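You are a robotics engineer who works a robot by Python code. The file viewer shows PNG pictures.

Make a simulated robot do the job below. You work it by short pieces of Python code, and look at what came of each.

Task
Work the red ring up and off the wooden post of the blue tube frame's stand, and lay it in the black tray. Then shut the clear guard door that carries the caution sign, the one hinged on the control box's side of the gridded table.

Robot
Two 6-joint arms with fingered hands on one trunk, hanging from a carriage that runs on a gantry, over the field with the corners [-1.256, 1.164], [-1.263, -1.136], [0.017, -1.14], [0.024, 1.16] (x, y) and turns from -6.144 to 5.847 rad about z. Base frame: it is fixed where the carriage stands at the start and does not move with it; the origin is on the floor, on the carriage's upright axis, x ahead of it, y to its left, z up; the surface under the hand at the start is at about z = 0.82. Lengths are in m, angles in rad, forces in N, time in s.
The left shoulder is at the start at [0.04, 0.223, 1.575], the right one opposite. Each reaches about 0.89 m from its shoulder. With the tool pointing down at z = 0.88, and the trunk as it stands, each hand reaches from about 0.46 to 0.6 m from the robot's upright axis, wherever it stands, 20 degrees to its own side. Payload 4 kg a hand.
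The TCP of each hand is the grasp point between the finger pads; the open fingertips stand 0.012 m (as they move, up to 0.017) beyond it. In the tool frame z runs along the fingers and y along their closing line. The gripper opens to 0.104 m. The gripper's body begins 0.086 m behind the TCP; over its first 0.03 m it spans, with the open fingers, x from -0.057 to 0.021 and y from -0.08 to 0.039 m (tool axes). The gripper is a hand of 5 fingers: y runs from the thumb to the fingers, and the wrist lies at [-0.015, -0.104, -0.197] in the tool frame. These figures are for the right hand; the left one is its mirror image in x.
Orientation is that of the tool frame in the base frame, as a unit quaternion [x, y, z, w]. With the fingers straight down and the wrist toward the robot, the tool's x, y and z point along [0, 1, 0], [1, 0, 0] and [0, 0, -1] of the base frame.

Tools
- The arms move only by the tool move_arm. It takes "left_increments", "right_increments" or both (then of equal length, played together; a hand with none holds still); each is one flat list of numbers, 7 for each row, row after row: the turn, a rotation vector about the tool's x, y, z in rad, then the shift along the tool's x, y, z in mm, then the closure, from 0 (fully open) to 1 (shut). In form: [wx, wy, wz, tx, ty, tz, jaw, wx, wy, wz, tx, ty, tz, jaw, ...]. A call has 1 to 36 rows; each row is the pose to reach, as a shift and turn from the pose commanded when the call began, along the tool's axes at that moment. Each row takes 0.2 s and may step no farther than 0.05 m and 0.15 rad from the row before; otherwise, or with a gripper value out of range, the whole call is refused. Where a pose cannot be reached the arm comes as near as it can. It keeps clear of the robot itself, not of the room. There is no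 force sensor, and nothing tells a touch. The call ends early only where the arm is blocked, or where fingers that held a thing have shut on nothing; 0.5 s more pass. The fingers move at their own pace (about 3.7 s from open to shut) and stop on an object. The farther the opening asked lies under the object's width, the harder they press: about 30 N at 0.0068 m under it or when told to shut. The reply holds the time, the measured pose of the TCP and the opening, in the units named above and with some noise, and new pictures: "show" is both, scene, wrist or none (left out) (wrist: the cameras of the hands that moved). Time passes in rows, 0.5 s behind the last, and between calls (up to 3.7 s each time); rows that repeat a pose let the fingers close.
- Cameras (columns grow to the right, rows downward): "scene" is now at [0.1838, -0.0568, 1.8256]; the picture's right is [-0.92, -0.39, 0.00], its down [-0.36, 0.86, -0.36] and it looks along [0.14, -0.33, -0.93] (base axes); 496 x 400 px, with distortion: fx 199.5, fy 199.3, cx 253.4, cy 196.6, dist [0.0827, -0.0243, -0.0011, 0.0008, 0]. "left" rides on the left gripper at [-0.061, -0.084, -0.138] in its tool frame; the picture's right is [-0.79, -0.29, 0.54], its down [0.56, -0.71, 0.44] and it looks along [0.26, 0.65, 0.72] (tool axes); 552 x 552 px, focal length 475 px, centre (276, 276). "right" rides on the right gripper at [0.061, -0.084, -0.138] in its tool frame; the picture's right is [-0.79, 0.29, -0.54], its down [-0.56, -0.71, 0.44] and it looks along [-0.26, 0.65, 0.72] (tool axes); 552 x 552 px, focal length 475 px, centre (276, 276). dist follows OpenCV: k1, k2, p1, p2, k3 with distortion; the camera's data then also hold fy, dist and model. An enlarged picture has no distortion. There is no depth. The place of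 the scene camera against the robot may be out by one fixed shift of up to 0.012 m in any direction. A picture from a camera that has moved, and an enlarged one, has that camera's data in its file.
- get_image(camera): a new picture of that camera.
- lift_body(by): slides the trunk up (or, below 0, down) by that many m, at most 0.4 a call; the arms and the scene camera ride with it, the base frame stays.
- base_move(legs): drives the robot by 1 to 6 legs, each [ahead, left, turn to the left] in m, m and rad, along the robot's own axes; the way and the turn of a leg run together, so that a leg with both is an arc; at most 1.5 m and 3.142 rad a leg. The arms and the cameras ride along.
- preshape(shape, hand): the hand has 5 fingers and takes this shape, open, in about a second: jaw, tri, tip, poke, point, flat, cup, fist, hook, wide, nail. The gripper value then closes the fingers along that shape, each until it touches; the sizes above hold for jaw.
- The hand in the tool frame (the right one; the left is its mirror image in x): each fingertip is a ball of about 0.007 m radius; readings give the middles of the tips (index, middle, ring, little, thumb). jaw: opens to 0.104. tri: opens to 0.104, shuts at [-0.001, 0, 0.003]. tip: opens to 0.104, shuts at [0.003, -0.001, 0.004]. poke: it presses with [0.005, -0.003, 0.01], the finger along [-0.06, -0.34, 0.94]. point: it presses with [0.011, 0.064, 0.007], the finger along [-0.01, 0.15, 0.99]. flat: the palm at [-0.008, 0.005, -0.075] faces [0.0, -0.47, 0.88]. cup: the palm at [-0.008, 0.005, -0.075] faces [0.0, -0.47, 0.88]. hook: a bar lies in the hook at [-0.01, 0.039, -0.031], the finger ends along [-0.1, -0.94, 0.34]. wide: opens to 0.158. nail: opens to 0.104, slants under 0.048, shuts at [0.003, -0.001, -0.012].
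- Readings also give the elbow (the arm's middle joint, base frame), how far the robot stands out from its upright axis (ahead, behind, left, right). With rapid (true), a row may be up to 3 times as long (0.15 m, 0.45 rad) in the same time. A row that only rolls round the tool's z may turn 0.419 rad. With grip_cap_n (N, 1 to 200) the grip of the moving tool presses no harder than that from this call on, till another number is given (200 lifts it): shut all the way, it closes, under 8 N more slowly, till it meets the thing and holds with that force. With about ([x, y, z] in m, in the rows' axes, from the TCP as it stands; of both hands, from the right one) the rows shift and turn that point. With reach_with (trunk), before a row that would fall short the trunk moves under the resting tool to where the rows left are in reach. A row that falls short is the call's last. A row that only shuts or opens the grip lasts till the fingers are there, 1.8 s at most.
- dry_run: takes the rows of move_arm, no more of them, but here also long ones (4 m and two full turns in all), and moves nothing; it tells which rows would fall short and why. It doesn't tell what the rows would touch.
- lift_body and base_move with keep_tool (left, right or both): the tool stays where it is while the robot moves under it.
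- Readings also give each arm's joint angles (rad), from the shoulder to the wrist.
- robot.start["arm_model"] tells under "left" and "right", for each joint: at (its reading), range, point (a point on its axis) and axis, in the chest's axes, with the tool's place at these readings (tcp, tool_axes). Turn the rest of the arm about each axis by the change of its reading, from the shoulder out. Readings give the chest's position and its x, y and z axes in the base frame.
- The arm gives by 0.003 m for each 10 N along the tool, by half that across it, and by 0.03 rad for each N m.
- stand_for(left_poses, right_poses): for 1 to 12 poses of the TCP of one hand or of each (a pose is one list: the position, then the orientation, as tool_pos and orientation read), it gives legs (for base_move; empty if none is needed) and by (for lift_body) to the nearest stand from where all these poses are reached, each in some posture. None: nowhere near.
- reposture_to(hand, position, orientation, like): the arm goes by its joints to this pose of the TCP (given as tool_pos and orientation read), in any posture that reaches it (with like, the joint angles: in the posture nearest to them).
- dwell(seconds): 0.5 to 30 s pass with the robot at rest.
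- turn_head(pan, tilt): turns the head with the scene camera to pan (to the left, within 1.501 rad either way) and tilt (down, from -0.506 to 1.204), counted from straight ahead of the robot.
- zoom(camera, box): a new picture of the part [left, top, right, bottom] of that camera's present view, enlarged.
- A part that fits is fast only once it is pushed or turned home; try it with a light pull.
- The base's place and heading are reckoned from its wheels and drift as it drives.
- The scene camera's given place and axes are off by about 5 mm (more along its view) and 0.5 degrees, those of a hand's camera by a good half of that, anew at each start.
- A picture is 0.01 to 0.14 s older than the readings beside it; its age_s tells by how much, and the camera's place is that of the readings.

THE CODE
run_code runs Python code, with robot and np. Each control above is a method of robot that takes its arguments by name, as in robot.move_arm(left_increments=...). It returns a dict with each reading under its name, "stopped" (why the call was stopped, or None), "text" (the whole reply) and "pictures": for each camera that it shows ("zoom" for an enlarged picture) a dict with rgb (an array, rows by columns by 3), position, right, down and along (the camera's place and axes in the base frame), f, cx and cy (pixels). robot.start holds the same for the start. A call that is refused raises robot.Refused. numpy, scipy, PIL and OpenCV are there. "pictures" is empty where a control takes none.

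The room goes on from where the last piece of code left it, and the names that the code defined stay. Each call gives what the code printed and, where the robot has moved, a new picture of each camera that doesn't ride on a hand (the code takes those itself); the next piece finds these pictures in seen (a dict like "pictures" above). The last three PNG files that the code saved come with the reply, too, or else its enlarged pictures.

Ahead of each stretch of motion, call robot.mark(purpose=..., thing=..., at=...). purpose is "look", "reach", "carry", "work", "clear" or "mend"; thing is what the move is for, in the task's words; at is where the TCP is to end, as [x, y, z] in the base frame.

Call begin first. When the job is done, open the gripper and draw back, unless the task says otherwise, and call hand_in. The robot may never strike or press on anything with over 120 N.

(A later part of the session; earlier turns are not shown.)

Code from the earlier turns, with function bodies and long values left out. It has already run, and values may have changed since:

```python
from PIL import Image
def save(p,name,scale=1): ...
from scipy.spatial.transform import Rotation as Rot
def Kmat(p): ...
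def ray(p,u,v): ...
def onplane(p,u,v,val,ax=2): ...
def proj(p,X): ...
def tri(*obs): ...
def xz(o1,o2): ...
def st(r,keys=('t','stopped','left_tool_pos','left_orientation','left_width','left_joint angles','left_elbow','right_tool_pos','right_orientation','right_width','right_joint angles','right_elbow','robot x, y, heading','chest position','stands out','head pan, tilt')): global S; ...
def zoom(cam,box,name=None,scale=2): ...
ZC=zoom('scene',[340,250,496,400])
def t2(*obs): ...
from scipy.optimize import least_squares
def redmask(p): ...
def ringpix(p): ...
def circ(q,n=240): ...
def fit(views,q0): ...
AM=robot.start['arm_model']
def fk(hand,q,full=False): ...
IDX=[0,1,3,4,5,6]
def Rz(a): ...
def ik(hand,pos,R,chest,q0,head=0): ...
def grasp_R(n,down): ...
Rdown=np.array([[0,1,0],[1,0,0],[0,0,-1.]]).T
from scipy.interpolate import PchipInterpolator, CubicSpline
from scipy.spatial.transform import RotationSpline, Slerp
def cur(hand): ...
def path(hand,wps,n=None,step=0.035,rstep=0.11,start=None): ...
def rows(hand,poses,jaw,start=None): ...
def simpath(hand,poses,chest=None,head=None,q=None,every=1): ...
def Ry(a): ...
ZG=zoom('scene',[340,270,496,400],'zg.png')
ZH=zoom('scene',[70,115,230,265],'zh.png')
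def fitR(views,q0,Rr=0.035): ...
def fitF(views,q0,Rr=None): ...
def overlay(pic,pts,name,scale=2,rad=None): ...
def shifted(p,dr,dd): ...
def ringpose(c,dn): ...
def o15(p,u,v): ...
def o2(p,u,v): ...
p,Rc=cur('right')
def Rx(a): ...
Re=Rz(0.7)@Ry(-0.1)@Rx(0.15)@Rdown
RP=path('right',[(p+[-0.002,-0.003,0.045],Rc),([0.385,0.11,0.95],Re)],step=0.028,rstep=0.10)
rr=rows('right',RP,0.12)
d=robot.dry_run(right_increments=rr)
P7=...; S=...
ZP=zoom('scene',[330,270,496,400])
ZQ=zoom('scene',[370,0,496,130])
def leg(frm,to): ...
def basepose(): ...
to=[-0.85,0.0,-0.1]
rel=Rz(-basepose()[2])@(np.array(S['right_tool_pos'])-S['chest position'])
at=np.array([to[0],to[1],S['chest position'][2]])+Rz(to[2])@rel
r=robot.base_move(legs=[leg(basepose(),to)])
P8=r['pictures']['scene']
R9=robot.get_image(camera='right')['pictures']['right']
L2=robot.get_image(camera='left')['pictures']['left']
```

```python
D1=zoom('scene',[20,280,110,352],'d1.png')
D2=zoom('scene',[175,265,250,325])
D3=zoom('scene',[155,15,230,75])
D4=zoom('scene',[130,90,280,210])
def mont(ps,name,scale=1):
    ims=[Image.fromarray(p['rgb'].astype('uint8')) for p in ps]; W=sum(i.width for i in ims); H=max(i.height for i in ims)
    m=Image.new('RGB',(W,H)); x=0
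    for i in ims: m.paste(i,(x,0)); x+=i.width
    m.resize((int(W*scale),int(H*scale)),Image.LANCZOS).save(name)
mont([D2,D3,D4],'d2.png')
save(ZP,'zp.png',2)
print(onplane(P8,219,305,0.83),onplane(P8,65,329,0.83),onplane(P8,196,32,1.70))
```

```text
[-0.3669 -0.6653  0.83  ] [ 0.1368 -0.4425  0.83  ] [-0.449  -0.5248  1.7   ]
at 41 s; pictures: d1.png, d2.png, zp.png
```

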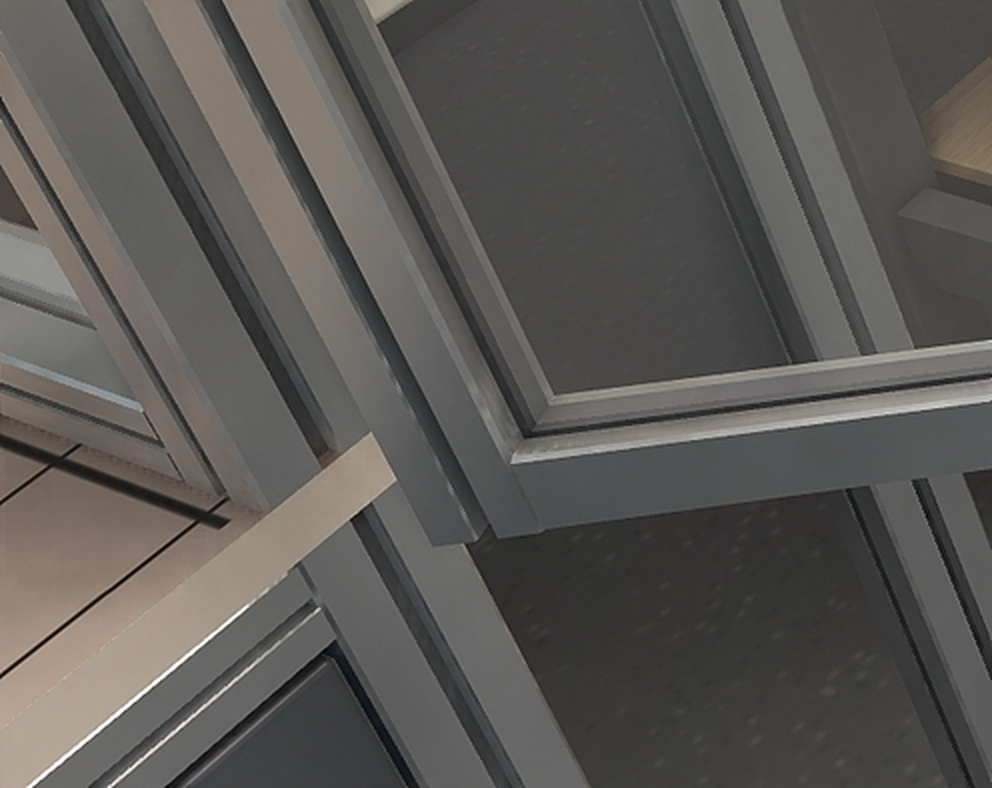

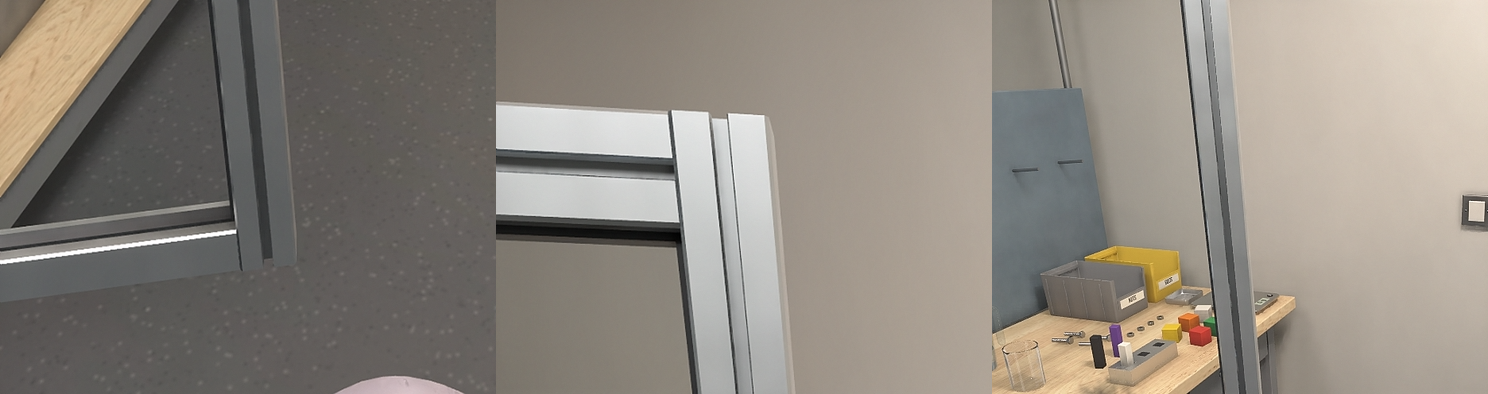

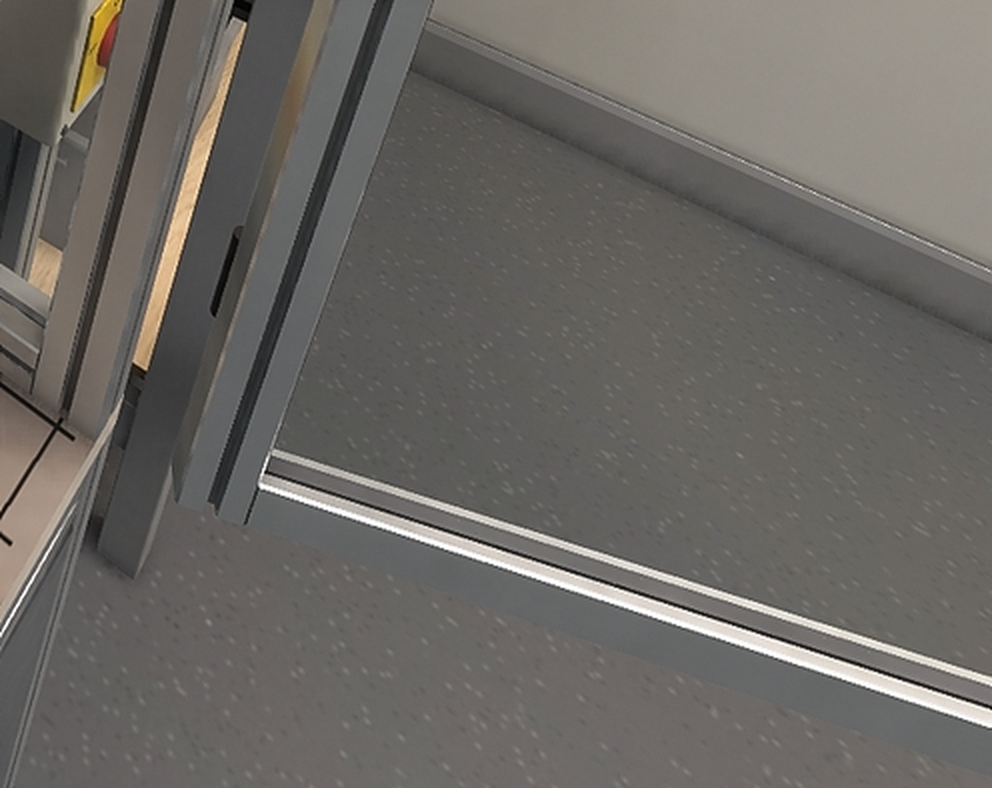

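```python
def c7(p): return shifted(p,0,0.007)
D1c,ZPc,ZGc,D2c,D3c,ZCc=map(c7,(D1,ZP,ZG,D2,D3,ZC))
A,e=tri(o2(D1c,432,546),o2(ZPc,180,503),o2(ZGc,339,513)); print('inner bottom corner',A,e)
B,e=tri(o2(D1c,512,463),o2(ZPc,260,486),o2(ZGc,402,573)); print('pane corner',B,e)
print('pane corner outer',tri(o2(D1c,553,396),o2(ZPc,272,450),o2(ZGc,457,584)))
print('table corner',tri(o2(D1c,372,432),o2(ZPc,125,397),o2(ZGc,388,405)))
print('post foot',tri(o2(D1c,262,513),o2(ZPc,95,437),o2(ZGc,314,379)))
print('hinge low',tri(o2(ZPc,215,316),o2(ZGc,520,487)),tri(o2(ZPc,238,228),o2(ZGc,618,495)))
F=onplane(D2c,293,263,A[2]); print('free inner bottom',F,onplane(D2c,236,231,B[2]),onplane(D2c,231,200,B[2]))
print('rail',onplane(*o2(ZPc,991,727),B[2]))
u=(F-A)[:2]; print('len',np.linalg.norm(u),'theta',np.degrees(np.arctan2(-u[0],u[1])))
print('top',onplane(D3c,765-496,115,F[1],1))
for y in (-0.44,-0.46,-0.48): print(y,onplane(*o2(ZPc,226,272),y,1),onplane(*o2(ZGc,570,491),y,1),onplane(*o2(c7(P7),866,216),y,1))
print('left door',onplane(*o2(c7(ZH),190,735),A[2]),onplane(*o2(c7(ZH),183,765),A[2]))
save(ZQ,'zq.png',2)
```

```text
inner bottom corner [ 0.1672 -0.4302  0.8041] [0.0085, 0.0066, 0.0086]
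pane corner [ 0.1421 -0.4469  0.8317] [0.0089, 0.0015, 0.0076]
pane corner outer (array([ 0.1436, -0.4655,  0.8414]), [0.0083, 0.0024, 0.0059])
table corner (array([ 0.216 , -0.4515,  0.8213]), [0.0053, 0.0004, 0.0052])
post foot (array([ 0.2193, -0.4173,  0.8199]), [0.008, 0.0005, 0.0077])
hinge low (array([ 0.1823, -0.4323,  0.9408]), [0.0006, 0.0006]) (array([ 0.1823, -0.4246,  1.012 ]), [0.001, 0.001])
free inner bottom [-0.3602 -0.6784  0.8041] [-0.3263 -0.6701  0.8317] [-0.3125 -0.691   0.8317]
rail [-0.1385 -0.57    0.8317]
len 0.5828924118540761 theta 115.19403114210586
top [-0.3657 -0.6784  1.7403]
-0.44 [ 0.1847 -0.44    0.9652] [ 0.1834 -0.44    0.9613] [ 0.1783 -0.44    1.5697]
-0.46 [ 0.1872 -0.46    0.9447] [ 0.1866 -0.46    0.9314] [ 0.1805 -0.46    1.5697]
-0.48 [ 0.1896 -0.48    0.9241] [ 0.1898 -0.48    0.9015] [ 0.1827 -0.48    1.5697]
left door [0.1923 0.7206 0.8041] [0.1706 0.7105 0.8041]
at 41 s; pictures: zq.png
```

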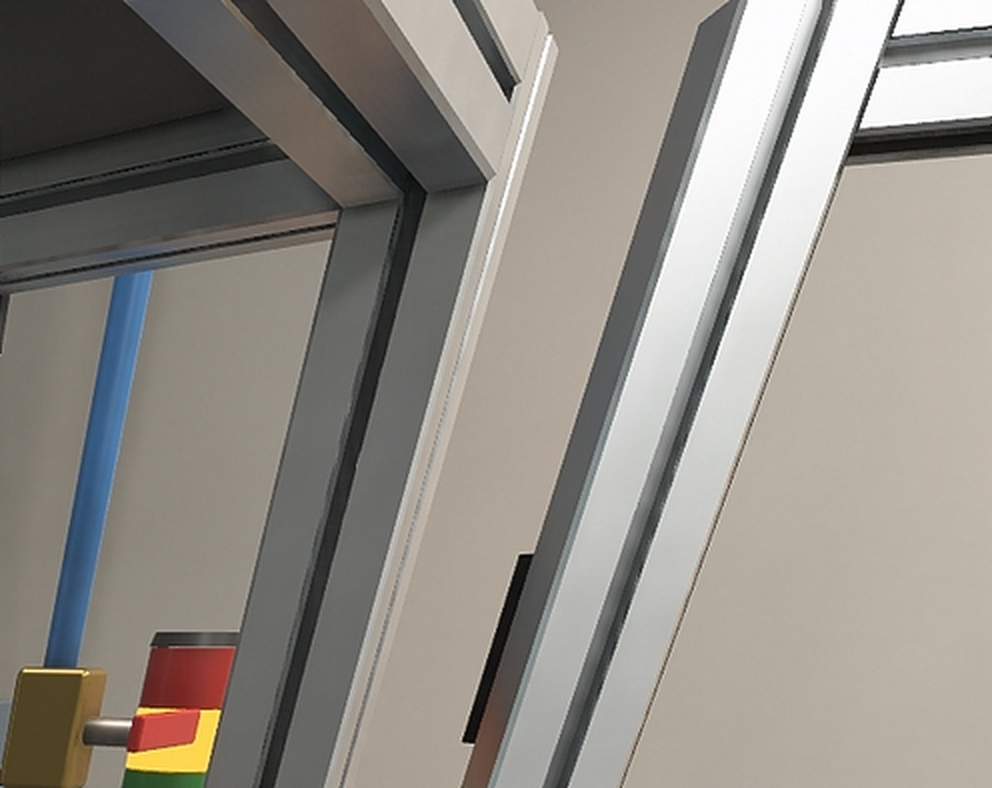

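```python
robot.mark(purpose="reach", thing="clear guard door with the caution sign", at=[float(x) for x in S['right_tool_pos']])
r=robot.preshape(shape='flat',hand='right'); st(r); print(r['right_fingertips'])
save(robot.get_image(camera='right')['pictures']['right'],'right.png',1.5)
```

```text
t : 42.0
stopped : None
left_tool_pos : [-0.4019, 0.2163, 0.9707]
left_orientation : [0.742, 0.668, 0.034, 0.037]
left_width : 0.1037
left_joint angles : [0.113, -0.086, 0.0, 2.452, -0.075, -1.815, -0.066]
left_elbow : [-0.7253, 0.1841, 0.9175]
right_tool_pos : [-0.4466, -0.2816, 0.9471]
right_orientation : [0.632, 0.77, 0.086, -0.026]
right_width : 0.0
right_joint angles : [0.03, 0.288, 0.0, 2.412, 0.538, -1.644, 0.112]
right_elbow : [-0.804, -0.3257, 0.925]
robot x, y, heading : [-0.8521, 0.0034, -0.106]
chest position : [-0.8517, 0.0029, 1.2554]
stands out : [0.542, 0.094, 0.323, 0.383]
head pan, tilt : [-1.199, 0.4]
[[0.015, 0.0905, -0.0181], [-0.0103, 0.1022, -0.0158], [-0.0337, 0.0891, -0.014], [-0.0584, 0.0674, -0.029], [0.0458, 0.0546, -0.0458]]
at 42 s; pictures: scene, right.png
```

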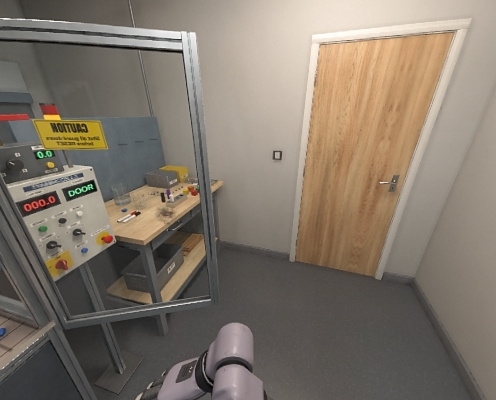

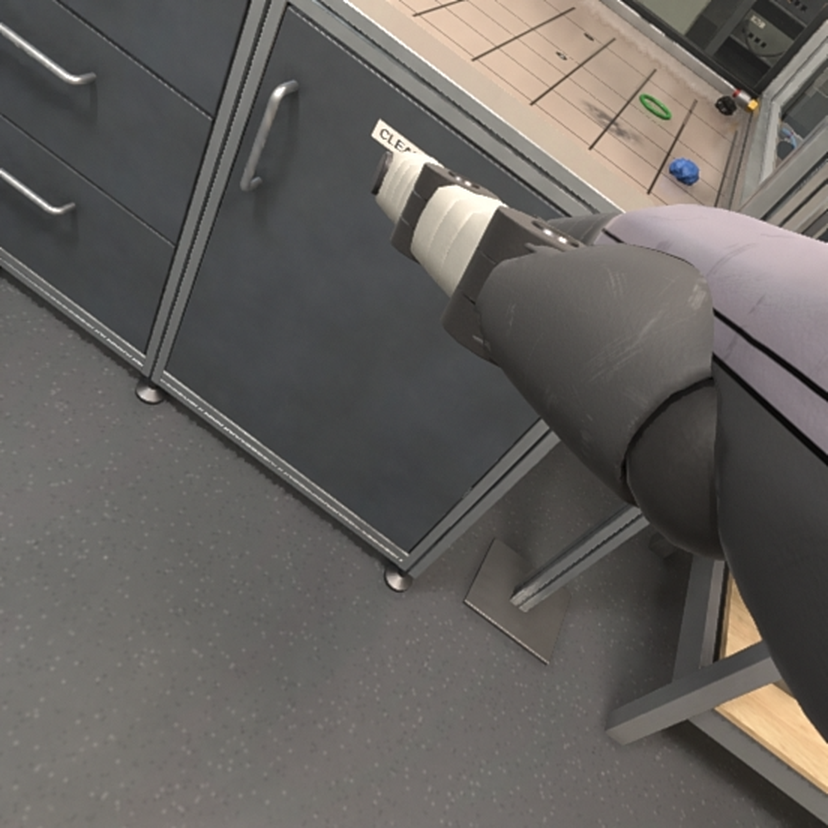

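```python
TIPS=np.array(S['right_fingertips'])
H=np.array([0.182,-0.46,0]); TH0=np.radians(115.2)
dl=np.array([0,0.882,0.471]);ml=np.array([0,-0.471,0.882]);dl/=np.linalg.norm(dl);ml/=np.linalg.norm(ml)
Ml=np.stack([dl,ml,np.cross(dl,ml)],1)
def dframe(th): return np.array([-np.sin(th),np.cos(th),0]),np.array([np.cos(th),np.sin(th),0])
def dpose(thd,al,be,r=0.55,z=1.12,gap=0.0):
    th,al,be=np.radians([thd,al,be]); er,ep=dframe(th); ez=np.array([0,0,1.])
    t=-er*np.cos(be)+ez*np.sin(be); d=np.cos(al)*t+np.sin(al)*ep; m=-np.sin(al)*t+np.cos(al)*ep
    R_=np.stack([d,m,np.cross(d,m)],1)@Ml.T; T=TIPS@R_.T
    pos=H+er*(r-T[1]@er)+ez*(z-T[1,2])+ep*(-gap-0.007-(T@ep).max())
    return pos,R_
def sched(thd):
    al=np.interp(thd,[0,50,115],[45,40,12]); be=np.interp(thd,[0,50,90,115],[85,60,20,5]); r=np.interp(thd,[0,50,115],[0.56,0.555,0.54]); z=np.interp(thd,[0,50,115],[1.15,1.13,1.05])
    return al,be,r,z
def ev(stand,ths,verbose=False):
    ch=np.array([stand[0],stand[1],1.2554]); q=[0.5,0.3,0,1.3,1.0,0,0.5]; worst=0; Q=[]
    for t in ths:
        p_,R_=dpose(t,*sched(t)); q,e,pts=ik('right',p_,R_,ch,q,stand[2]); worst=max(worst,e); Q.append(q[IDX])
        if verbose: print(t,np.round(p_,3),np.round(q[IDX],2),round(e,3),'elb',np.round(pts[3],2),'wr',np.round(pts[5],3))
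    return worst,np.array(Q)
for t in [120,115,100,90,75,60,50,40,25,10,0]:
    p_,R_=dpose(t,*sched(t)); print(t,p_,p_+R_@[-0.015,-0.104,-0.197])
ev([-0.97,-0.36,0.3],[120,110,100,90,80,70,60,50,45],True)
ev([-0.66,0.07,0.25],[50,45,40,30,20,10,0],True)
```

```text
120 [-0.3829 -0.7502  1.0521] [-0.4349 -0.9655  1.0237]
115 [-0.4061 -0.6998  1.0521] [-0.4766 -0.9098  1.0237]
100 [-0.4532 -0.5499  1.0547] [-0.5484 -0.7463  1.0074]
90 [-0.4615 -0.4448  1.0561] [-0.5709 -0.6313  1.0004]
75 [-0.434  -0.2895  1.0489] [-0.5564 -0.4628  0.9792]
60 [-0.3635 -0.1507  1.0451] [-0.5009 -0.3127  0.9764]
50 [-0.2976 -0.074   1.0457] [-0.4488 -0.2268  0.9853]
40 [-0.2204 -0.0028  1.0449] [-0.3922 -0.133   0.9865]
25 [-0.0863  0.075   1.0449] [-0.2832 -0.0154  0.9911]
10 [0.0606 0.1146 1.0467] [-0.1529  0.0701  0.9988]
0 [0.1604 0.1192 1.0489] [-0.0583  0.1079  1.0055]
120 [-0.383 -0.75   1.052] [ 0.25  1.14  0.84  2.73 -1.53 -0.14] 0.0 elb [-0.71 -0.84  1.12] wr [-0.435 -0.966  1.024]
110 [-0.426 -0.652  1.053] [ 0.02  1.16  1.27  2.86 -1.2  -0.24] 0.047 elb [-0.74 -0.85  1.12] wr [-0.442 -0.868  1.014]
100 [-0.453 -0.55   1.055] [-0.1   1.09  1.68  2.86 -0.75 -0.36] 0.06 elb [-0.76 -0.85  1.1 ] wr [-0.475 -0.743  1.006]
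90 [-0.462 -0.445  1.056] [-0.2   0.92  2.08  2.86 -0.21 -0.62] 0.021 elb [-0.8  -0.83  1.05] wr [-0.555 -0.623  1.006]
80 [-0.448 -0.34   1.051] [-0.14  0.14  2.21  1.36 -0.41  0.11] 0.0 elb [-0.87 -0.61  0.91] wr [-0.567 -0.518  0.984]
70 [-0.415 -0.241  1.047] [ 0.02 -0.24  2.02  1.25 -0.52 -0.32] 0.0 elb [-0.85 -0.47  0.92] wr [-0.542 -0.41   0.976]
60 [-0.363 -0.151  1.045] [ 0.22 -0.38  1.72  1.31 -0.43 -0.77] 0.0 elb [-0.81 -0.41  0.95] wr [-0.501 -0.313  0.976]
50 [-0.298 -0.074  1.046] [ 0.51 -0.36  1.29  1.79 -0.26 -1.47] 0.0 elb [-0.73 -0.39  0.99] wr [-0.449 -0.227  0.985]
45 [-0.261 -0.037  1.045] [ 0.78 -0.29  0.7   2.82 -0.45 -2.5 ] 0.0 elb [-0.65 -0.39  1.04] wr [-0.423 -0.179  0.985]
50 [-0.298 -0.074  1.046] [-0.88  0.44  2.4   0.14  0.48  0.71] 0.0 elb [-0.74 -0.33  1.04] wr [-0.449 -0.227  0.985]
45 [-0.261 -0.037  1.045] [-0.66  0.15  2.28 -0.46  0.4   1.15] 0.0 elb [-0.73 -0.23  0.97] wr [-0.423 -0.179  0.985]
40 [-0.22  -0.003  1.045] [-0.49 -0.03  2.18 -0.79  0.38  1.3 ] 0.0 elb [-0.7  -0.16  0.94] wr [-0.393 -0.133  0.986]
30 [-0.133  0.053  1.045] [-0.21 -0.26  1.96 -1.03  0.31  1.21] 0.0 elb [-0.63 -0.06  0.92] wr [-0.323 -0.051  0.989]
20 [-0.038  0.093  1.045] [ 0.06 -0.4   1.72 -0.69  0.18  0.58] 0.0 elb [-0.55  0.01  0.94] wr [-0.242  0.017  0.993]
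10 [0.061 0.115 1.047] [ 0.32 -0.19  1.69  1.92  0.13 -1.98] 0.0 elb [-0.45 -0.04  0.94] wr [-0.153  0.07   0.998]
0 [0.16  0.119 1.049] [ 0.67 -0.26  1.14  1.06  0.39 -1.29] 0.0 elb [-0.36  0.01  1.01] wr [-0.059  0.108  1.005]
at 42 s; pictures: none, as the robot has not moved
```

```python
def rodr(ax,a):
    K=np.array([[0,-ax[2],ax[1]],[ax[2],0,-ax[0]],[-ax[1],ax[0],0]]); return np.eye(3)+np.sin(a)*K+(1-np.cos(a))*K@K
_M={h:(np.array(AM[h]['point']),[np.array(a)/max(np.linalg.norm(a),1e-9) for a in AM[h]['axis']],np.array(AM[h]['at']),np.array(AM[h]['tcp']),Rot.from_matrix(np.array(AM[h]['tool_axes']).T).as_matrix()) for h in AM}
def fk(hand,q,full=False):
    P,Ax,at,tcp,TA=_M[hand]; R=np.eye(3); t=np.zeros(3); pts=[]
    for i in range(7):
        if full: pts.append(R@P[i]+t)
        if i==2: continue
        Ri=rodr(Ax[i],q[i]-at[i]); t=R@(P[i]-Ri@P[i])+t; R=R@Ri
    return (R@tcp+t,R@TA,np.array(pts)) if full else (R@tcp+t,R@TA)
def sched(thd):
    al=np.interp(thd,[0,50,115],[55,45,15]); be=np.interp(thd,[0,50,115],[-80,-65,-35]); r=np.interp(thd,[0,50,115],[0.56,0.555,0.545]); z=np.interp(thd,[0,50,115],[0.96,0.95,0.94])
    return al,be,r,z
def ev(stand,ths,verbose=False,q=[0.5,0.3,0,1.3,1.0,-1,0.5],zc=1.2554):
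    ch=np.array([stand[0],stand[1],zc]); worst=0; Q=[]
    for t in ths:
        p_,R_=dpose(t,*sched(t)); q,e,pts=ik('right',p_,R_,ch,q,stand[2]); worst=max(worst,e); Q.append(q)
        if verbose: print(t,np.round(p_,3),np.round(q[IDX],2),round(e,3),'elb',np.round(pts[3],2),'wr',np.round(pts[5],3))
    return worst,np.array(Q)
w,Q=ev([-0.99,-0.42,0.25],[120,110,100,90,80,70,60,50],True)
ev([-0.68,0.05,0.2],[55,50,40,30,20,10,0],True,Q[-1]);
```

```text
120 [-0.366 -0.746  1.003] [ 0.53  0.92  1.07  1.88 -1.57  0.64] 0.0 elb [-0.7  -0.86  1.09] wr [-0.393 -0.956  1.075]
110 [-0.406 -0.649  1.008] [ 0.1   1.06  1.71  1.96 -1.02  1.02] 0.0 elb [-0.78 -0.91  1.09] wr [-0.459 -0.854  1.081]
100 [-0.426 -0.55   1.017] [ 0.05  0.85  2.04  1.49 -0.97  1.55] 0.0 elb [-0.79 -0.87  1.03] wr [-0.496 -0.75   1.089]
90 [-0.429 -0.451  1.025] [ 0.16  0.33  2.15  0.97 -1.29  1.81] 0.0 elb [-0.79 -0.71  0.94] wr [-0.516 -0.645  1.094]
80 [-0.415 -0.352  1.032] [ 0.26 -0.18  2.07  0.53 -1.44  1.78] 0.0 elb [-0.8  -0.54  0.94] wr [-0.52  -0.54   1.096]
70 [-0.385 -0.259  1.038] [ 0.38 -0.4   1.82  0.34 -1.29  1.8 ] 0.015 elb [-0.79 -0.46  0.97] wr [-0.493 -0.451  1.088]
60 [-0.34  -0.174  1.043] [ 0.58 -0.4   1.42  0.42 -1.02  1.87] 0.047 elb [-0.74 -0.45  1.01] wr [-0.432 -0.382  1.071]
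50 [-0.283 -0.098  1.047] [ 0.93 -0.4   0.72  0.62 -0.52  1.83] 0.061 elb [-0.67 -0.43  1.09] wr [-0.38  -0.293  1.048]
55 [-0.313 -0.135  1.045] [-0.95  0.71  2.51  0.01 -0.13  3.  ] 0.043 elb [-0.74 -0.42  1.08] wr [-0.472 -0.259  1.037]
50 [-0.283 -0.098  1.047] [-0.83  0.8   2.51  0.18 -0.2   3.  ] 0.024 elb [-0.7  -0.43  1.07] wr [-0.436 -0.259  1.049]
40 [-0.213 -0.028  1.05 ] [-0.28 -0.2   2.51  0.43 -1.05  2.2 ] 0.022 elb [-0.67 -0.11  0.92] wr [-0.384 -0.149  1.054]
30 [-0.133  0.028  1.053] [-0.03 -0.4   2.3   0.23 -1.07  2.22] 0.024 elb [-0.6  -0.02  0.94] wr [-0.321 -0.094  1.066]
20 [-0.045  0.07   1.055] [ 0.2  -0.4   1.94  0.07 -0.83  2.4 ] 0.04 elb [-0.53 -0.01  0.95] wr [-0.235 -0.04   1.057]
10 [0.048 0.096 1.057] [ 0.45 -0.4   1.39 -0.48 -0.47  3.  ] 0.032 elb [-0.46  0.    0.98] wr [-0.156  0.036  1.052]
0 [0.143 0.107 1.059] [ 0.69 -0.3   1.12 -0.34 -0.48  3.  ] 0.071 elb [-0.39 -0.01  1.02] wr [-0.084  0.034  1.076]
at 42 s; pictures: none, as the robot has not moved
```

```python
def handR(psi,pit,rol):
    psi,pit,rol=np.radians([psi,pit,rol]); B=Rz(psi)@Ry(-pit)@Rx(rol); d=B@[1,0,0]; m=B@[0,0,-1.]
    return np.stack([d,m,np.cross(d,m)],1)@Ml.T
def dpose(thd,psi,pit,rol,r,z,gap=0.0):
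    er,ep=dframe(np.radians(thd)); ez=np.array([0,0,1.]); R_=handR(psi,pit,rol); T=TIPS@R_.T
    return H+er*(r-T[1]@er)+ez*(z-T[1,2])+ep*(-gap-0.007-(T@ep).max()),R_
def sched(t):
    return (np.interp(t,[0,50,115],[0,18,42]),np.interp(t,[0,50,115],[8,8,0]),np.interp(t,[0,50,115],[10,35,70]),np.interp(t,[0,50,115],[0.56,0.555,0.545]),np.interp(t,[0,50,115],[1.17,1.13,1.07]))
w,Q=ev([-0.99,-0.36,0.25],[120,110,100,90,80,70,60,50,45,40],True)
ev([-0.68,0.10,0.2],[50,45,40,30,20,10,0],True,Q[-1]);
```

```text
120 [-0.385 -0.756  1.058] [ 0.44  1.12  0.95  2.37 -1.47 -0.19] 0.0 elb [-0.73 -0.84  1.13] wr [-0.44  -0.971  1.087]
110 [-0.428 -0.667  1.059] [-0.09  1.39  1.47  2.86 -0.96 -0.39] 0.004 elb [-0.79 -0.89  1.19] wr [-0.487 -0.88   1.091]
100 [-0.456 -0.571  1.061] [-0.18  1.45  1.85  2.86 -0.53 -0.43] 0.015 elb [-0.79 -0.89  1.21] wr [-0.516 -0.774  1.1  ]
90 [-0.466 -0.47   1.063] [-0.27  1.49  2.27  2.57  0.03 -0.22] 0.022 elb [-0.79 -0.89  1.22] wr [-0.579 -0.682  1.107]
80 [-0.459 -0.369  1.065] [-0.26  1.26  2.37  2.86  0.18 -0.79] 0.099 elb [-0.81 -0.88  1.15] wr [-0.628 -0.631  1.083]
70 [-0.434 -0.27   1.068] [ 0.33 -0.4   2.17  2.86  1.37 -2.74] 0.109 elb [-0.8  -0.4   0.97] wr [-0.591 -0.347  1.196]
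60 [-0.392 -0.176  1.071] [ 0.49 -0.4   1.8   2.86  1.11 -2.68] 0.088 elb [-0.76 -0.39  0.99] wr [-0.524 -0.285  1.175]
50 [-0.334 -0.091  1.074] [ 0.68 -0.4   1.33  2.86  0.73 -2.61] 0.057 elb [-0.71 -0.38  1.03] wr [-0.468 -0.213  1.144]
45 [-0.3   -0.053  1.076] [ 0.83 -0.4   1.07  2.86  0.59 -2.58] 0.032 elb [-0.68 -0.37  1.06] wr [-0.445 -0.179  1.143]
40 [-0.263 -0.019  1.078] [ 1.   -0.4   0.79  2.85  0.49 -2.53] 0.009 elb [-0.66 -0.37  1.11] wr [-0.427 -0.149  1.152]
50 [-0.334 -0.091  1.074] [-1.15  1.34  2.51  1.33  0.92 -0.07] 0.107 elb [-0.59 -0.45  1.2 ] wr [-0.47  -0.235  0.987]
45 [-0.3   -0.053  1.076] [-0.94  1.65  2.51  1.73  0.91 -0.14] 0.101 elb [-0.49 -0.44  1.25] wr [-0.401 -0.223  1.025]
40 [-0.263 -0.019  1.078] [-0.35  1.52  2.51  2.86  0.47 -0.92] 0.069 elb [-0.51 -0.44  1.23] wr [-0.365 -0.185  1.107]
30 [-0.183  0.04   1.083] [-0.29  0.93  2.51  2.86  0.53 -1.53] 0.088 elb [-0.57 -0.39  1.05] wr [-0.383 -0.131  1.068]
20 [-0.093  0.083  1.088] [ 0.27 -0.27  2.28  2.86  1.24 -2.95] 0.042 elb [-0.5   0.    0.94] wr [-0.297  0.058  1.182]
10 [0.003 0.111 1.094] [ 0.51 -0.18  1.91  2.86  1.12 -2.87] 0.022 elb [-0.42 -0.01  0.97] wr [-0.2    0.081  1.184]
0 [0.101 0.121 1.1  ] [ 0.77 -0.1   1.48  2.86  0.98 -2.82] 0.006 elb [-0.35 -0.03  1.03] wr [-0.1    0.092  1.192]
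at 42 s; pictures: none, as the robot has not moved
```

```python
import time
LO=np.array([-0.9,-0.30,0.75,-2.5,-1.8,-2.0]);HI=np.array([2.0,0.95,2.35,2.4,-0.55,2.0])
WR=np.array([-0.015,-0.104,-0.197]);CAM=np.array([0.061,-0.084,-0.138])
def knot(x6,stand,zc,thd):
    q=np.zeros(7);q[IDX]=x6; p_,R_=fk('right',q); Rb=rodr(np.array([0,0,1.]),stand[2]); p_=Rb@p_+[stand[0],stand[1],zc]; R_=Rb@R_
    er,ep=dframe(np.radians(thd)); T=TIPS@R_.T+p_-H; d=R_@dl; m=R_@ml
    res=[100*(T[1]@er-0.555),100*(T[1]@ep+0.007),30*min(0,T[1,2]-0.98),10*min(0,d@ep-0.25),10*min(0,m@ep-0.0),
         100*max(0,(T[[0,2,3,4]]@ep).max()+0.003),50*max(0,(p_+R_@WR-H)@ep+0.11),50*max(0,(p_+R_@CAM-H)@ep+0.06),0.08*x6[5],0.05*(x6[4]+0.9)]
    return np.array(res),p_,R_
def opt(split,zc):
    tA=np.linspace(120,split,7); tB=np.linspace(split,-1,5)
    def f(x):
        sA,sB=x[:3],x[3:6]; QA=x[6:48].reshape(7,6); QB=x[48:].reshape(5,6)
        a=[knot(q,sA,zc,t) for q,t in zip(QA,tA)]; b=[knot(q,sB,zc,t) for q,t in zip(QB,tB)]
        return np.concatenate([k[0] for k in a+b]+[100*(a[-1][1]-b[0][1]),10*(a[-1][2]-b[0][2]).ravel(),0.5*np.diff(QA,axis=0).ravel(),0.5*np.diff(QB,axis=0).ravel(),0.1*(QA[-1]-QB[0]),0.5*(sA-sB),[0.3*(sA[2]+0.1),0.3*sB[2]]])
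    x0=np.r_[-0.99,-0.4,0.25,-0.68,0.1,0.2,np.tile([0.3,0.2,1.7,1.0,-1,0],12)]
    s=least_squares(f,x0,bounds=(np.r_[-1.2,-1,-1,-1.2,-1,-1,np.tile(LO,12)],np.r_[0,1,1,0,1,1,np.tile(HI,12)]),max_nfev=60)
    x=s.x; print('cost',s.cost,'A',x[:3],'B',x[3:6]); out=[]
    for Q,sd,ts in((x[6:48].reshape(7,6),x[:3],tA),(x[48:].reshape(5,6),x[3:6],tB)):
        for q,t in zip(Q,ts):
            res,p_,R_=knot(q,sd,zc,t); d=R_@dl;m=R_@ml; psi=np.arctan2(d[1],d[0]);pit=np.arcsin(d[2]); mm=(Rz(psi)@Ry(-pit)).T@m; rol=np.arctan2(mm[1],-mm[2])
            print(round(t),np.round(q,2),np.round(np.degrees([psi,pit,rol])),round((p_+R_@TIPS[1])[2],3),np.round(np.abs(res[:8]).max(),2))
    return x
t0=time.time(); x1=opt(45,1.2554); print(time.time()-t0); x2=opt(45,1.45)
```

```text
cost 0.4620516089956093 A [-0.9062 -0.4501  0.2721] B [-0.688  -0.0346  0.0922]
120 [ 0.54  0.95  1.    1.81 -1.8  -1.31] [84. -8. 10.] 0.98 0.11
108 [ 0.35  0.89  1.39  1.94 -1.73 -1.02] [92. -5. 18.] 0.98 0.0
95 [ 0.28  0.7   1.64  1.87 -1.59 -0.83] [92.  1. 21.] 0.98 0.0
82 [ 0.27  0.37  1.66  1.73 -1.48 -0.71] [87. 12. 28.] 0.98 0.0
70 [ 0.36  0.05  1.5   1.58 -1.39 -0.66] [80. 21. 38.] 0.999 0.0
58 [ 0.57 -0.17  1.22  1.43 -1.24 -0.67] [74. 23. 44.] 1.029 0.0
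45 [ 0.91 -0.3   0.81  1.25 -0.97 -0.72] [67. 19. 39.] 1.083 0.01
45 [ 0.    0.57  2.17  1.91 -1.08 -0.35] [67. 19. 39.] 1.083 0.01
34 [ 0.13  0.07  1.94  1.62 -1.12 -0.33] [54. 27. 50.] 1.077 0.01
22 [ 0.31 -0.18  1.72  1.31 -0.99 -0.37] [42. 28. 51.] 1.087 0.01
10 [ 0.58 -0.29  1.42  1.01 -0.8  -0.38] [35. 25. 43.] 1.121 0.01
-1 [ 1.   -0.3   0.93  0.74 -0.59 -0.32] [30. 21. 31.] 1.189 0.07
5.107569694519043
cost 0.31096123631022843 A [-0.849  -0.3717  0.224 ] B [-0.6682 -0.0594  0.1474]
120 [ 0.16  0.95  0.96  2.01 -1.62 -0.  ] [ 55. -31.  90.] 0.99 0.03
108 [ 0.07  0.84  1.22  1.94 -1.65 -0.18] [ 70. -25.  80.] 0.98 0.03
95 [ 0.01  0.66  1.48  1.79 -1.55 -0.34] [ 75. -16.  65.] 0.98 0.01
82 [ 0.01  0.38  1.54  1.62 -1.45 -0.47] [73. -6. 57.] 0.98 0.01
70 [ 0.09  0.09  1.43  1.47 -1.33 -0.56] [68.  2. 56.] 0.986 0.0
58 [ 0.26 -0.13  1.27  1.34 -1.19 -0.65] [64.  9. 53.] 1.029 0.01
45 [ 0.5  -0.3   1.09  1.21 -0.98 -0.73] [59. 15. 45.] 1.124 0.01
45 [-0.24  0.37  2.01  1.77 -1.05 -0.58] [59. 15. 45.] 1.124 0.02
34 [-0.04  0.02  1.88  1.53 -1.04 -0.52] [50. 22. 50.] 1.161 0.0
22 [ 0.19 -0.2   1.72  1.27 -0.93 -0.47] [41. 24. 49.] 1.211 0.0
10 [ 0.49 -0.3   1.47  0.98 -0.76 -0.41] [35. 24. 42.] 1.281 0.0
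-1 [ 0.87 -0.3   1.05  0.73 -0.55 -0.32] [29. 22. 33.] 1.35 0.08
at 42 s; pictures: none, as the robot has not moved
```

```python
HI[1]=1.05
_knot=knot
def knot(x6,stand,zc,thd):
    res,p_,R_=_knot(x6,stand,zc,thd); er,ep=dframe(np.radians(thd)); w=np.interp(thd,[0,30,120],[3,0.7,0.4])
    return np.r_[res,w*(R_[:,0]@ep),2*w*min(0,(R_@ml)@ep-0.4)],p_,R_
x3=opt(48,1.2554)
```

```text
cost 0.627067632586211 A [-0.9606 -0.3967  0.2219] B [-0.6677 -0.0695  0.1499]
120 [ 0.39  1.01  1.    2.24 -1.57  0.  ] [ 49. -11.  82.] 0.98 0.03
108 [ 0.27  0.96  1.31  2.22 -1.52 -0.21] [62. -6. 67.] 0.98 0.01
96 [ 0.18  0.79  1.58  2.09 -1.33 -0.44] [67.  4. 49.] 0.98 0.02
84 [ 0.17  0.45  1.68  1.82 -1.16 -0.68] [66. 16. 34.] 0.98 0.0
72 [ 0.24  0.08  1.57  1.57 -1.05 -0.95] [63. 26. 24.] 0.98 0.01
60 [ 0.41 -0.17  1.3   1.37 -0.88 -1.23] [60. 27. 13.] 0.98 0.01
48 [ 0.74 -0.3   0.86  1.17 -0.61 -1.49] [61. 21. -6.] 0.994 0.01
48 [-0.42  0.37  2.32  1.45 -0.69 -1.13] [61. 21. -6.] 0.994 0.01
36 [ 0.19 -0.04  2.23  1.28 -0.88 -1.42] [ 80.  40. -48.] 1.232 0.01
24 [ 0.64 -0.27  1.9   0.99 -0.83 -1.56] [ 80.  42. -65.] 1.365 0.0
11 [ 0.95 -0.3   1.51  0.68 -0.7  -1.64] [ 70.  31. -72.] 1.399 0.0
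-1 [ 1.17 -0.28  1.    0.36 -0.56 -1.8 ] [ 58.   9. -83.] 1.315 0.02
at 42 s; pictures: none, as the robot has not moved
```

```python
TK=[-2,20,45,70,95,125]
_s=PchipInterpolator(TK,np.array([[12,22,14,0.562,1.30],[33,24,36,0.560,1.20],[58,20,48,0.558,1.09],[68,16,52,0.557,1.02],[70,2,58,0.556,0.99],[52,-10,70,0.555,0.99]]))
def sched(t): return _s(t)
SA=[-0.93,-0.39,0.24];SB=[-0.68,0.05,0.13]
w,Q=ev(SA,[124,120,115,108,100,90,80,70,60,50,45],True,q=[0.4,0.9,0,1,2,-1.5,0])
ev(SB,[45,40,30,20,10,5,0,-2],True,Q[-1]);
q=Q[-1];p_,R_=dpose(45,*sched(45))
for a in np.linspace(0,1,6):
    sd=np.array(SA)*(1-a)+np.array(SB)*a; q,e,pts=ik('right',p_,R_,np.r_[sd[:2],1.2554],q,sd[2]); print(a,np.round(q[IDX],2),round(e,3))
```

```text
124 [-0.369 -0.813  0.992] [ 0.7   0.99  0.6   1.95 -1.86 -0.33] 0.0 elb [-0.63 -0.84  1.13] wr [-0.378 -1.028  1.052]
120 [-0.389 -0.787  0.988] [ 0.45  1.04  0.89  2.17 -1.75 -0.3 ] 0.0 elb [-0.67 -0.86  1.11] wr [-0.385 -1.002  1.048]
115 [-0.41  -0.75   0.983] [ 0.29  1.07  1.11  2.29 -1.65 -0.32] 0.0 elb [-0.69 -0.87  1.1 ] wr [-0.392 -0.965  1.042]
108 [-0.432 -0.693  0.976] [ 0.16  1.06  1.34  2.36 -1.52 -0.36] 0.0 elb [-0.71 -0.88  1.1 ] wr [-0.399 -0.907  1.032]
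100 [-0.448 -0.62   0.968] [ 0.1   0.98  1.55  2.31 -1.4  -0.35] 0.0 elb [-0.72 -0.86  1.07] wr [-0.406 -0.834  1.019]
90 [-0.456 -0.523  0.959] [ 0.1   0.77  1.74  2.12 -1.28 -0.29] 0.0 elb [-0.73 -0.82  1.01] wr [-0.415 -0.739  1.   ]
80 [-0.447 -0.421  0.96 ] [ 0.17  0.45  1.79  1.85 -1.26 -0.24] 0.0 elb [-0.72 -0.72  0.96] wr [-0.413 -0.641  0.983]
70 [-0.422 -0.321  0.968] [ 0.28  0.14  1.72  1.59 -1.29 -0.27] 0.0 elb [-0.71 -0.61  0.94] wr [-0.395 -0.543  0.98 ]
60 [-0.382 -0.227  0.987] [ 0.43 -0.1   1.55  1.36 -1.25 -0.32] 0.0 elb [-0.68 -0.52  0.96] wr [-0.368 -0.451  0.995]
50 [-0.329 -0.139  1.015] [ 0.64 -0.25  1.26  1.22 -1.08 -0.42] 0.0 elb [-0.64 -0.46  1.01] wr [-0.335 -0.363  1.02 ]
45 [-0.298 -0.098  1.03 ] [ 0.78 -0.29  1.04  1.23 -0.95 -0.51] 0.0 elb [-0.61 -0.44  1.04] wr [-0.316 -0.321  1.035]
45 [-0.298 -0.098  1.03 ] [-0.27  1.19  2.11  2.81 -0.71 -0.92] 0.0 elb [-0.57 -0.48  1.12] wr [-0.316 -0.321  1.035]
40 [-0.263 -0.059  1.046] [-0.14  0.95  2.22  2.31 -0.62 -0.49] 0.0 elb [-0.57 -0.44  1.05] wr [-0.297 -0.28   1.05 ]
30 [-0.183  0.013  1.085] [ 0.1   0.28  2.28  1.29 -0.92  0.07] 0.0 elb [-0.54 -0.25  0.93] wr [-0.263 -0.196  1.089]
20 [-0.09   0.069  1.126] [ 0.35 -0.19  2.12  0.73 -1.09  0.  ] 0.0 elb [-0.48 -0.08  0.95] wr [-0.217 -0.115  1.135]
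10 [0.01  0.104 1.166] [ 0.61 -0.36  1.79  0.31 -0.94 -0.05] 0.0 elb [-0.42 -0.02  1.01] wr [-0.155 -0.045  1.187]
5 [0.062 0.112 1.186] [ 0.76 -0.39  1.56  0.11 -0.82  0.01] 0.0 elb [-0.39 -0.01  1.05] wr [-0.12  -0.014  1.214]
0 [0.115 0.115 1.207] [ 0.93 -0.38  1.28 -0.13 -0.68  0.14] 0.0 elb [-0.36 -0.    1.09] wr [-0.082  0.015  1.243]
-2 [0.135 0.115 1.215] [ 1.   -0.37  1.14 -0.24 -0.63  0.23] 0.0 elb [-0.34 -0.01  1.11] wr [-0.066  0.026  1.255]
0.0 [ 0.78 -0.29  1.04  1.23 -0.95 -0.51] 0.0
0.2 [ 0.51 -0.24  1.52  1.16 -1.13 -0.31] 0.0
0.4 [ 0.32 -0.11  1.84  1.26 -1.21 -0.19] 0.0
0.6000000000000001 [ 0.15  0.16  2.06  1.49 -1.14 -0.11] 0.0
0.8 [-0.04  0.61  2.18  1.91 -0.88 -0.23] 0.0
1.0 [-0.27  1.19  2.11  2.81 -0.71 -0.92] 0.0
at 42 s; pictures: none, as the robot has not moved
```

```python
SA=[-0.92,-0.41,0.24];SB=[-0.69,0.0,0.18]
w,Q=ev(SA,[123,115,90,70,50,45],True,q=[0.4,0.9,0,1,2,-1.5,0]); qstart=Q[0]
ev(SB,[45,30,20,10,5,0,-2],True,Q[-1]);
def armpts(hand,q,sd):
    p_,R_,pts=fk(hand,q,True); sg=1 if hand=='right' else -1
    T=(TIPS if hand=='right' else np.array(S['left_fingertips']))@R_.T+p_
    L=[(t,0.012) for t in T]+[(p_+R_@[-0.01*sg,0.0,-0.085],0.055),(p_+R_@(CAM*[sg,1,1]),0.035),(pts[5],0.09),(pts[3],0.08),((pts[3]+pts[5])/2,0.07),(pts[1],0.09)]
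    return [(Rz(sd[2])@a+[sd[0],sd[1],1.2554],r_) for a,r_ in L]
def doorclear(L,thd):
    er,ep=dframe(np.radians(thd)); o=[]
    for a,r_ in L:
        x,y=(a-H)@er,(a-H)@ep; o.append(np.hypot(max(0,x-0.585,-x),max(0,y-0.033,-y))-r_)
    return round(min(o),3)
b0=basepose()
pA,RA=dpose(123,*sched(123)); Rrel=Rz(b0[2]-SA[2]); pN=np.r_[b0[:2],0]+Rrel@(pA-np.r_[SA[:2],0]); RN=Rrel@RA
p,Rc=cur('right'); Rm=Slerp([0,1],Rot.from_matrix([Rc,RN]))
q0=np.array(S['right_joint angles']); wps=[]
for a in (0.33,0.66):
    p_,R_=fk('right',q0*(1-a)+qstart*a); wps.append((Rz(b0[2])@p_+S['chest position'],Rz(b0[2])@R_))
RP=path('right',wps+[(pN,RN)],step=0.04,rstep=0.125)
q=q0
for p_,R_ in RP:
    q,e,_=ik('right',p_,R_,np.array(S['chest position']),q,b0[2]); print(np.round(p_,3),np.round(q[IDX],2),round(e,3),doorclear(armpts('right',q,b0),115.2))
MID=[-1.03,-0.30,-0.05]
def legsim(frm,lg,n=8):
    out=[]
    for s in np.linspace(0,1,n+1)[1:]:
        th=lg[2]*s; d=Rz(frm[2]+th/2)[:2,:2]@np.array(lg[:2])*s*np.sinc(th/2/np.pi); out.append([frm[0]+d[0],frm[1]+d[1],frm[2]+th])
    return out
for sd in legsim(b0,leg(b0,MID))+legsim(MID,leg(MID,SA)): print(np.round(sd,2),doorclear(armpts('right',q,sd),115.2),doorclear(armpts('left',S['left_joint angles'],sd),115.2))
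rr=rows('right',RP,0); print(robot.dry_run(right_increments=rr)['text'])
print('room corner',onplane(P8,412,285,0),onplane(P8,470,385,0),onplane(P8,292,260,0))
```

```text
123 [-0.374 -0.807  0.991] [ 0.41  1.06  0.93  2.2  -1.69 -0.25] 0.0 elb [-0.66 -0.89  1.11] wr [-0.38  -1.022  1.051]
115 [-0.41  -0.75   0.983] [ 0.18  1.11  1.23  2.37 -1.54 -0.32] 0.0 elb [-0.7  -0.9   1.11] wr [-0.392 -0.965  1.042]
90 [-0.456 -0.523  0.959] [ 0.08  0.73  1.8   2.07 -1.24 -0.25] 0.0 elb [-0.72 -0.83  1.  ] wr [-0.415 -0.739  1.   ]
70 [-0.422 -0.321  0.968] [ 0.26  0.07  1.75  1.52 -1.3  -0.25] 0.0 elb [-0.71 -0.61  0.93] wr [-0.395 -0.543  0.98 ]
50 [-0.329 -0.139  1.015] [ 0.63 -0.3   1.26  1.18 -1.07 -0.42] 0.0 elb [-0.64 -0.47  1.01] wr [-0.335 -0.363  1.02 ]
45 [-0.298 -0.098  1.03 ] [ 0.78 -0.33  1.02  1.2  -0.93 -0.51] 0.0 elb [-0.61 -0.45  1.05] wr [-0.316 -0.321  1.035]
45 [-0.298 -0.098  1.03 ] [-0.25  1.07  2.21  2.55 -0.6  -0.72] 0.0 elb [-0.57 -0.51  1.09] wr [-0.316 -0.321  1.035]
30 [-0.183  0.013  1.085] [ 0.12  0.09  2.27  1.11 -1.02  0.06] 0.0 elb [-0.53 -0.23  0.92] wr [-0.263 -0.196  1.089]
20 [-0.09   0.069  1.126] [ 0.37 -0.3   2.07  0.62 -1.07 -0.05] 0.0 elb [-0.48 -0.09  0.96] wr [-0.217 -0.115  1.135]
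10 [0.01  0.104 1.166] [ 0.64 -0.4   1.71  0.24 -0.87 -0.04] 0.002 elb [-0.42 -0.04  1.02] wr [-0.153 -0.048  1.186]
5 [0.062 0.112 1.186] [ 0.8  -0.4   1.46  0.03 -0.74  0.06] 0.004 elb [-0.39 -0.04  1.06] wr [-0.117 -0.018  1.214]
0 [0.115 0.115 1.207] [ 0.97 -0.39  1.15 -0.27 -0.6   0.27] 0.0 elb [-0.36 -0.03  1.1 ] wr [-0.082  0.015  1.243]
-2 [0.135 0.115 1.215] [ 1.05 -0.38  0.99 -0.4  -0.54  0.4 ] 0.0 elb [-0.34 -0.04  1.12] wr [-0.066  0.026  1.255]
[-0.447 -0.284  0.936] [ 0.04  0.3   2.36  0.58 -1.65  0.09] 0.0 0.285
[-0.447 -0.291  0.913] [ 0.06  0.35  2.27  0.68 -1.66  0.07] 0.0 0.262
[-0.448 -0.303  0.888] [ 0.09  0.41  2.15  0.81 -1.67  0.04] 0.0 0.229
[-0.45  -0.319  0.872] [ 0.13  0.47  2.03  0.94 -1.67  0.01] 0.0 0.196
[-0.452 -0.336  0.865] [ 0.16  0.54  1.92  1.08 -1.66 -0.01] 0.0 0.163
[-0.456 -0.358  0.867] [ 0.17  0.64  1.82  1.26 -1.62 -0.02] 0.0 0.127
[-0.461 -0.386  0.871] [ 0.2   0.73  1.68  1.44 -1.61 -0.05] 0.0 0.088
[-0.467 -0.416  0.877] [ 0.25  0.78  1.52  1.59 -1.64 -0.1 ] 0.0 0.055
[-0.469 -0.444  0.885] [ 0.31  0.81  1.36  1.68 -1.7  -0.15] 0.0 0.034
[-0.471 -0.471  0.901] [ 0.36  0.86  1.22  1.78 -1.73 -0.18] 0.0 0.033
[-0.472 -0.498  0.925] [ 0.39  0.92  1.11  1.9  -1.73 -0.21] 0.0 0.051
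[-0.473 -0.526  0.954] [ 0.41  0.98  1.01  2.04 -1.72 -0.23] 0.0 0.063
[-0.473 -0.546  0.979] [ 0.41  1.04  0.95  2.15 -1.7  -0.24] 0.0 0.056
[-0.473 -0.556  0.991] [ 0.41  1.06  0.93  2.2  -1.69 -0.25] 0.0 0.054
[-0.87 -0.03 -0.1 ] 0.063 0.757
[-0.9  -0.07 -0.09] 0.057 0.736
[-0.92 -0.11 -0.09] 0.055 0.716
[-0.94 -0.15 -0.08] 0.073 0.695
[-0.97 -0.19 -0.07] 0.102 0.674
[-0.99 -0.22 -0.06] 0.133 0.653
[-1.01 -0.26 -0.06] 0.165 0.631
[-1.03 -0.3  -0.05] 0.199 0.609
[-1.02 -0.32 -0.01] 0.172 0.61
[-1.01 -0.33  0.02] 0.147 0.607
[-0.99 -0.34  0.06] 0.123 0.602
[-0.98 -0.36  0.09] 0.103 0.597
[-0.96 -0.37  0.13] 0.086 0.592
[-0.95 -0.39  0.17] 0.074 0.587
[-0.94 -0.4   0.2 ] 0.069 0.582
[-0.92 -0.41  0.24] 0.072 0.577
right 14 rows, max step [0.04 0.13]
every row is in reach
right fingertips at the last pose, as now bent (base frame): [[-0.382, -0.554, 1.015], [-0.37, -0.559, 0.991], [-0.381, -0.571, 0.969], [-0.398, -0.595, 0.952], [-0.418, -0.573, 1.054]]
room corner [-1.7433 -1.9961  0.    ] [-1.7472 -1.1934  0.    ] [-0.608  -2.0239  0.    ]
at 42 s; pictures: scene
```

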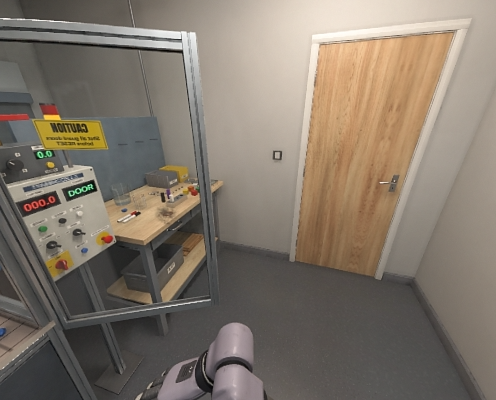

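```python
SA=[-0.935,-0.40,0.24]
for sd in legsim(b0,leg(b0,SA)): print(np.round(sd,2),doorclear(armpts('right',q0,sd),115.2))
w,Q=ev(SA,[123,115,90,70,50,45],True,q=[0.4,0.9,0,1,2,-1.5,0]); qstart=Q[0]
def approach(sd,start):
    wps=[]
    for qv in ([-0.2,0.55,0,2.0,1.0,-1.6,0.03],[-0.12,0.85,0,1.4,1.65,-1.62,-0.1],[0.15,1.0,0,1.02,2.02,-1.66,-0.2]):
        p_,R_=fk('right',qv); wps.append((Rz(sd[2])@p_+[sd[0],sd[1],1.2554],Rz(sd[2])@R_))
    return path('right',wps+[dpose(122,*sched(122))],step=0.04,rstep=0.12,start=start)
p_,R_=fk('right',q0); RP=approach(SA,(Rz(SA[2])@p_+[SA[0],SA[1],1.2554],Rz(SA[2])@R_))
q=q0
for p_,R_ in RP:
    q,e,_=ik('right',p_,R_,np.r_[SA[:2],1.2554],q,SA[2]); print(np.round(p_,3),np.round(q[IDX],2),round(e,3),doorclear(armpts('right',q,SA),115.2))
```

```text
[-0.87 -0.05 -0.06] 0.268
[-0.89 -0.09 -0.02] 0.24
[-0.9  -0.14  0.02] 0.213
[-0.91 -0.19  0.07] 0.186
[-0.92 -0.25  0.11] 0.161
[-0.93 -0.3   0.15] 0.137
[-0.93 -0.35  0.2 ] 0.116
[-0.94 -0.4   0.24] 0.097
123 [-0.374 -0.807  0.991] [ 0.6   1.    0.74  2.04 -1.8  -0.28] 0.0 elb [-0.65 -0.86  1.12] wr [-0.38  -1.022  1.051]
115 [-0.41  -0.75   0.983] [ 0.3   1.05  1.13  2.28 -1.63 -0.3 ] 0.0 elb [-0.7  -0.88  1.1 ] wr [-0.392 -0.965  1.042]
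90 [-0.456 -0.523  0.959] [ 0.13  0.73  1.73  2.08 -1.29 -0.26] 0.0 elb [-0.73 -0.82  1.01] wr [-0.415 -0.739  1.   ]
70 [-0.422 -0.321  0.968] [ 0.3   0.11  1.69  1.56 -1.3  -0.27] 0.0 elb [-0.71 -0.61  0.94] wr [-0.395 -0.543  0.98 ]
50 [-0.329 -0.139  1.015] [ 0.67 -0.26  1.2   1.23 -1.06 -0.44] 0.0 elb [-0.64 -0.47  1.01] wr [-0.335 -0.363  1.02 ]
45 [-0.298 -0.098  1.03 ] [ 0.83 -0.29  0.95  1.25 -0.93 -0.55] 0.0 elb [-0.61 -0.45  1.05] wr [-0.316 -0.321  1.035]
[-0.469 -0.534  0.933] [ 0.    0.28  2.4   0.54 -1.66  0.1 ] 0.0 0.097
[-0.489 -0.541  0.899] [-0.05  0.29  2.36  0.56 -1.67  0.08] 0.0 0.097
[-0.513 -0.553  0.858] [-0.11  0.31  2.3   0.61 -1.67  0.06] 0.0 0.094
[-0.535 -0.566  0.823] [-0.16  0.35  2.23  0.67 -1.65  0.05] 0.0 0.088
[-0.553 -0.582  0.794] [-0.18  0.41  2.15  0.76 -1.64  0.04] 0.0 0.081
[-0.565 -0.6    0.775] [-0.2   0.47  2.07  0.87 -1.62  0.03] 0.0 0.074
[-0.573 -0.618  0.767] [-0.2   0.55  2.    1.   -1.6   0.03] 0.0 0.068
[-0.577 -0.641  0.765] [-0.2   0.65  1.92  1.16 -1.57  0.03] 0.0 0.068
[-0.58  -0.67   0.763] [-0.2   0.75  1.8   1.34 -1.54  0.02] 0.0 0.078
[-0.582 -0.701  0.762] [-0.18  0.81  1.65  1.5  -1.54 -0.02] 0.0 0.098
[-0.584 -0.728  0.761] [-0.15  0.84  1.49  1.6  -1.59 -0.07] 0.0 0.122
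[-0.583 -0.748  0.762] [-0.11  0.85  1.36  1.67 -1.63 -0.11] 0.0 0.131
[-0.566 -0.765  0.777] [-0.05  0.89  1.25  1.76 -1.66 -0.16] 0.0 0.123
[-0.535 -0.781  0.803] [ 0.02  0.93  1.14  1.86 -1.67 -0.19] 0.0 0.097
[-0.501 -0.792  0.835] [ 0.1   0.97  1.06  1.95 -1.67 -0.2 ] 0.0 0.068
[-0.471 -0.797  0.865] [ 0.15  1.    1.02  2.02 -1.66 -0.2 ] 0.0 0.051
[-0.448 -0.798  0.893] [ 0.2   1.03  1.    2.08 -1.65 -0.2 ] 0.0 0.044
[-0.425 -0.799  0.923] [ 0.28  1.03  0.96  2.11 -1.66 -0.21] 0.0 0.045
[-0.402 -0.8    0.954] [ 0.39  1.03  0.9   2.11 -1.7  -0.24] 0.0 0.053
[-0.386 -0.8    0.978] [ 0.49  1.02  0.84  2.1  -1.75 -0.27] 0.0 0.059
[-0.379 -0.8    0.99 ] [ 0.54  1.01  0.81  2.09 -1.77 -0.28] 0.0 0.062
at 42 s; pictures: none, as the robot has not moved
```

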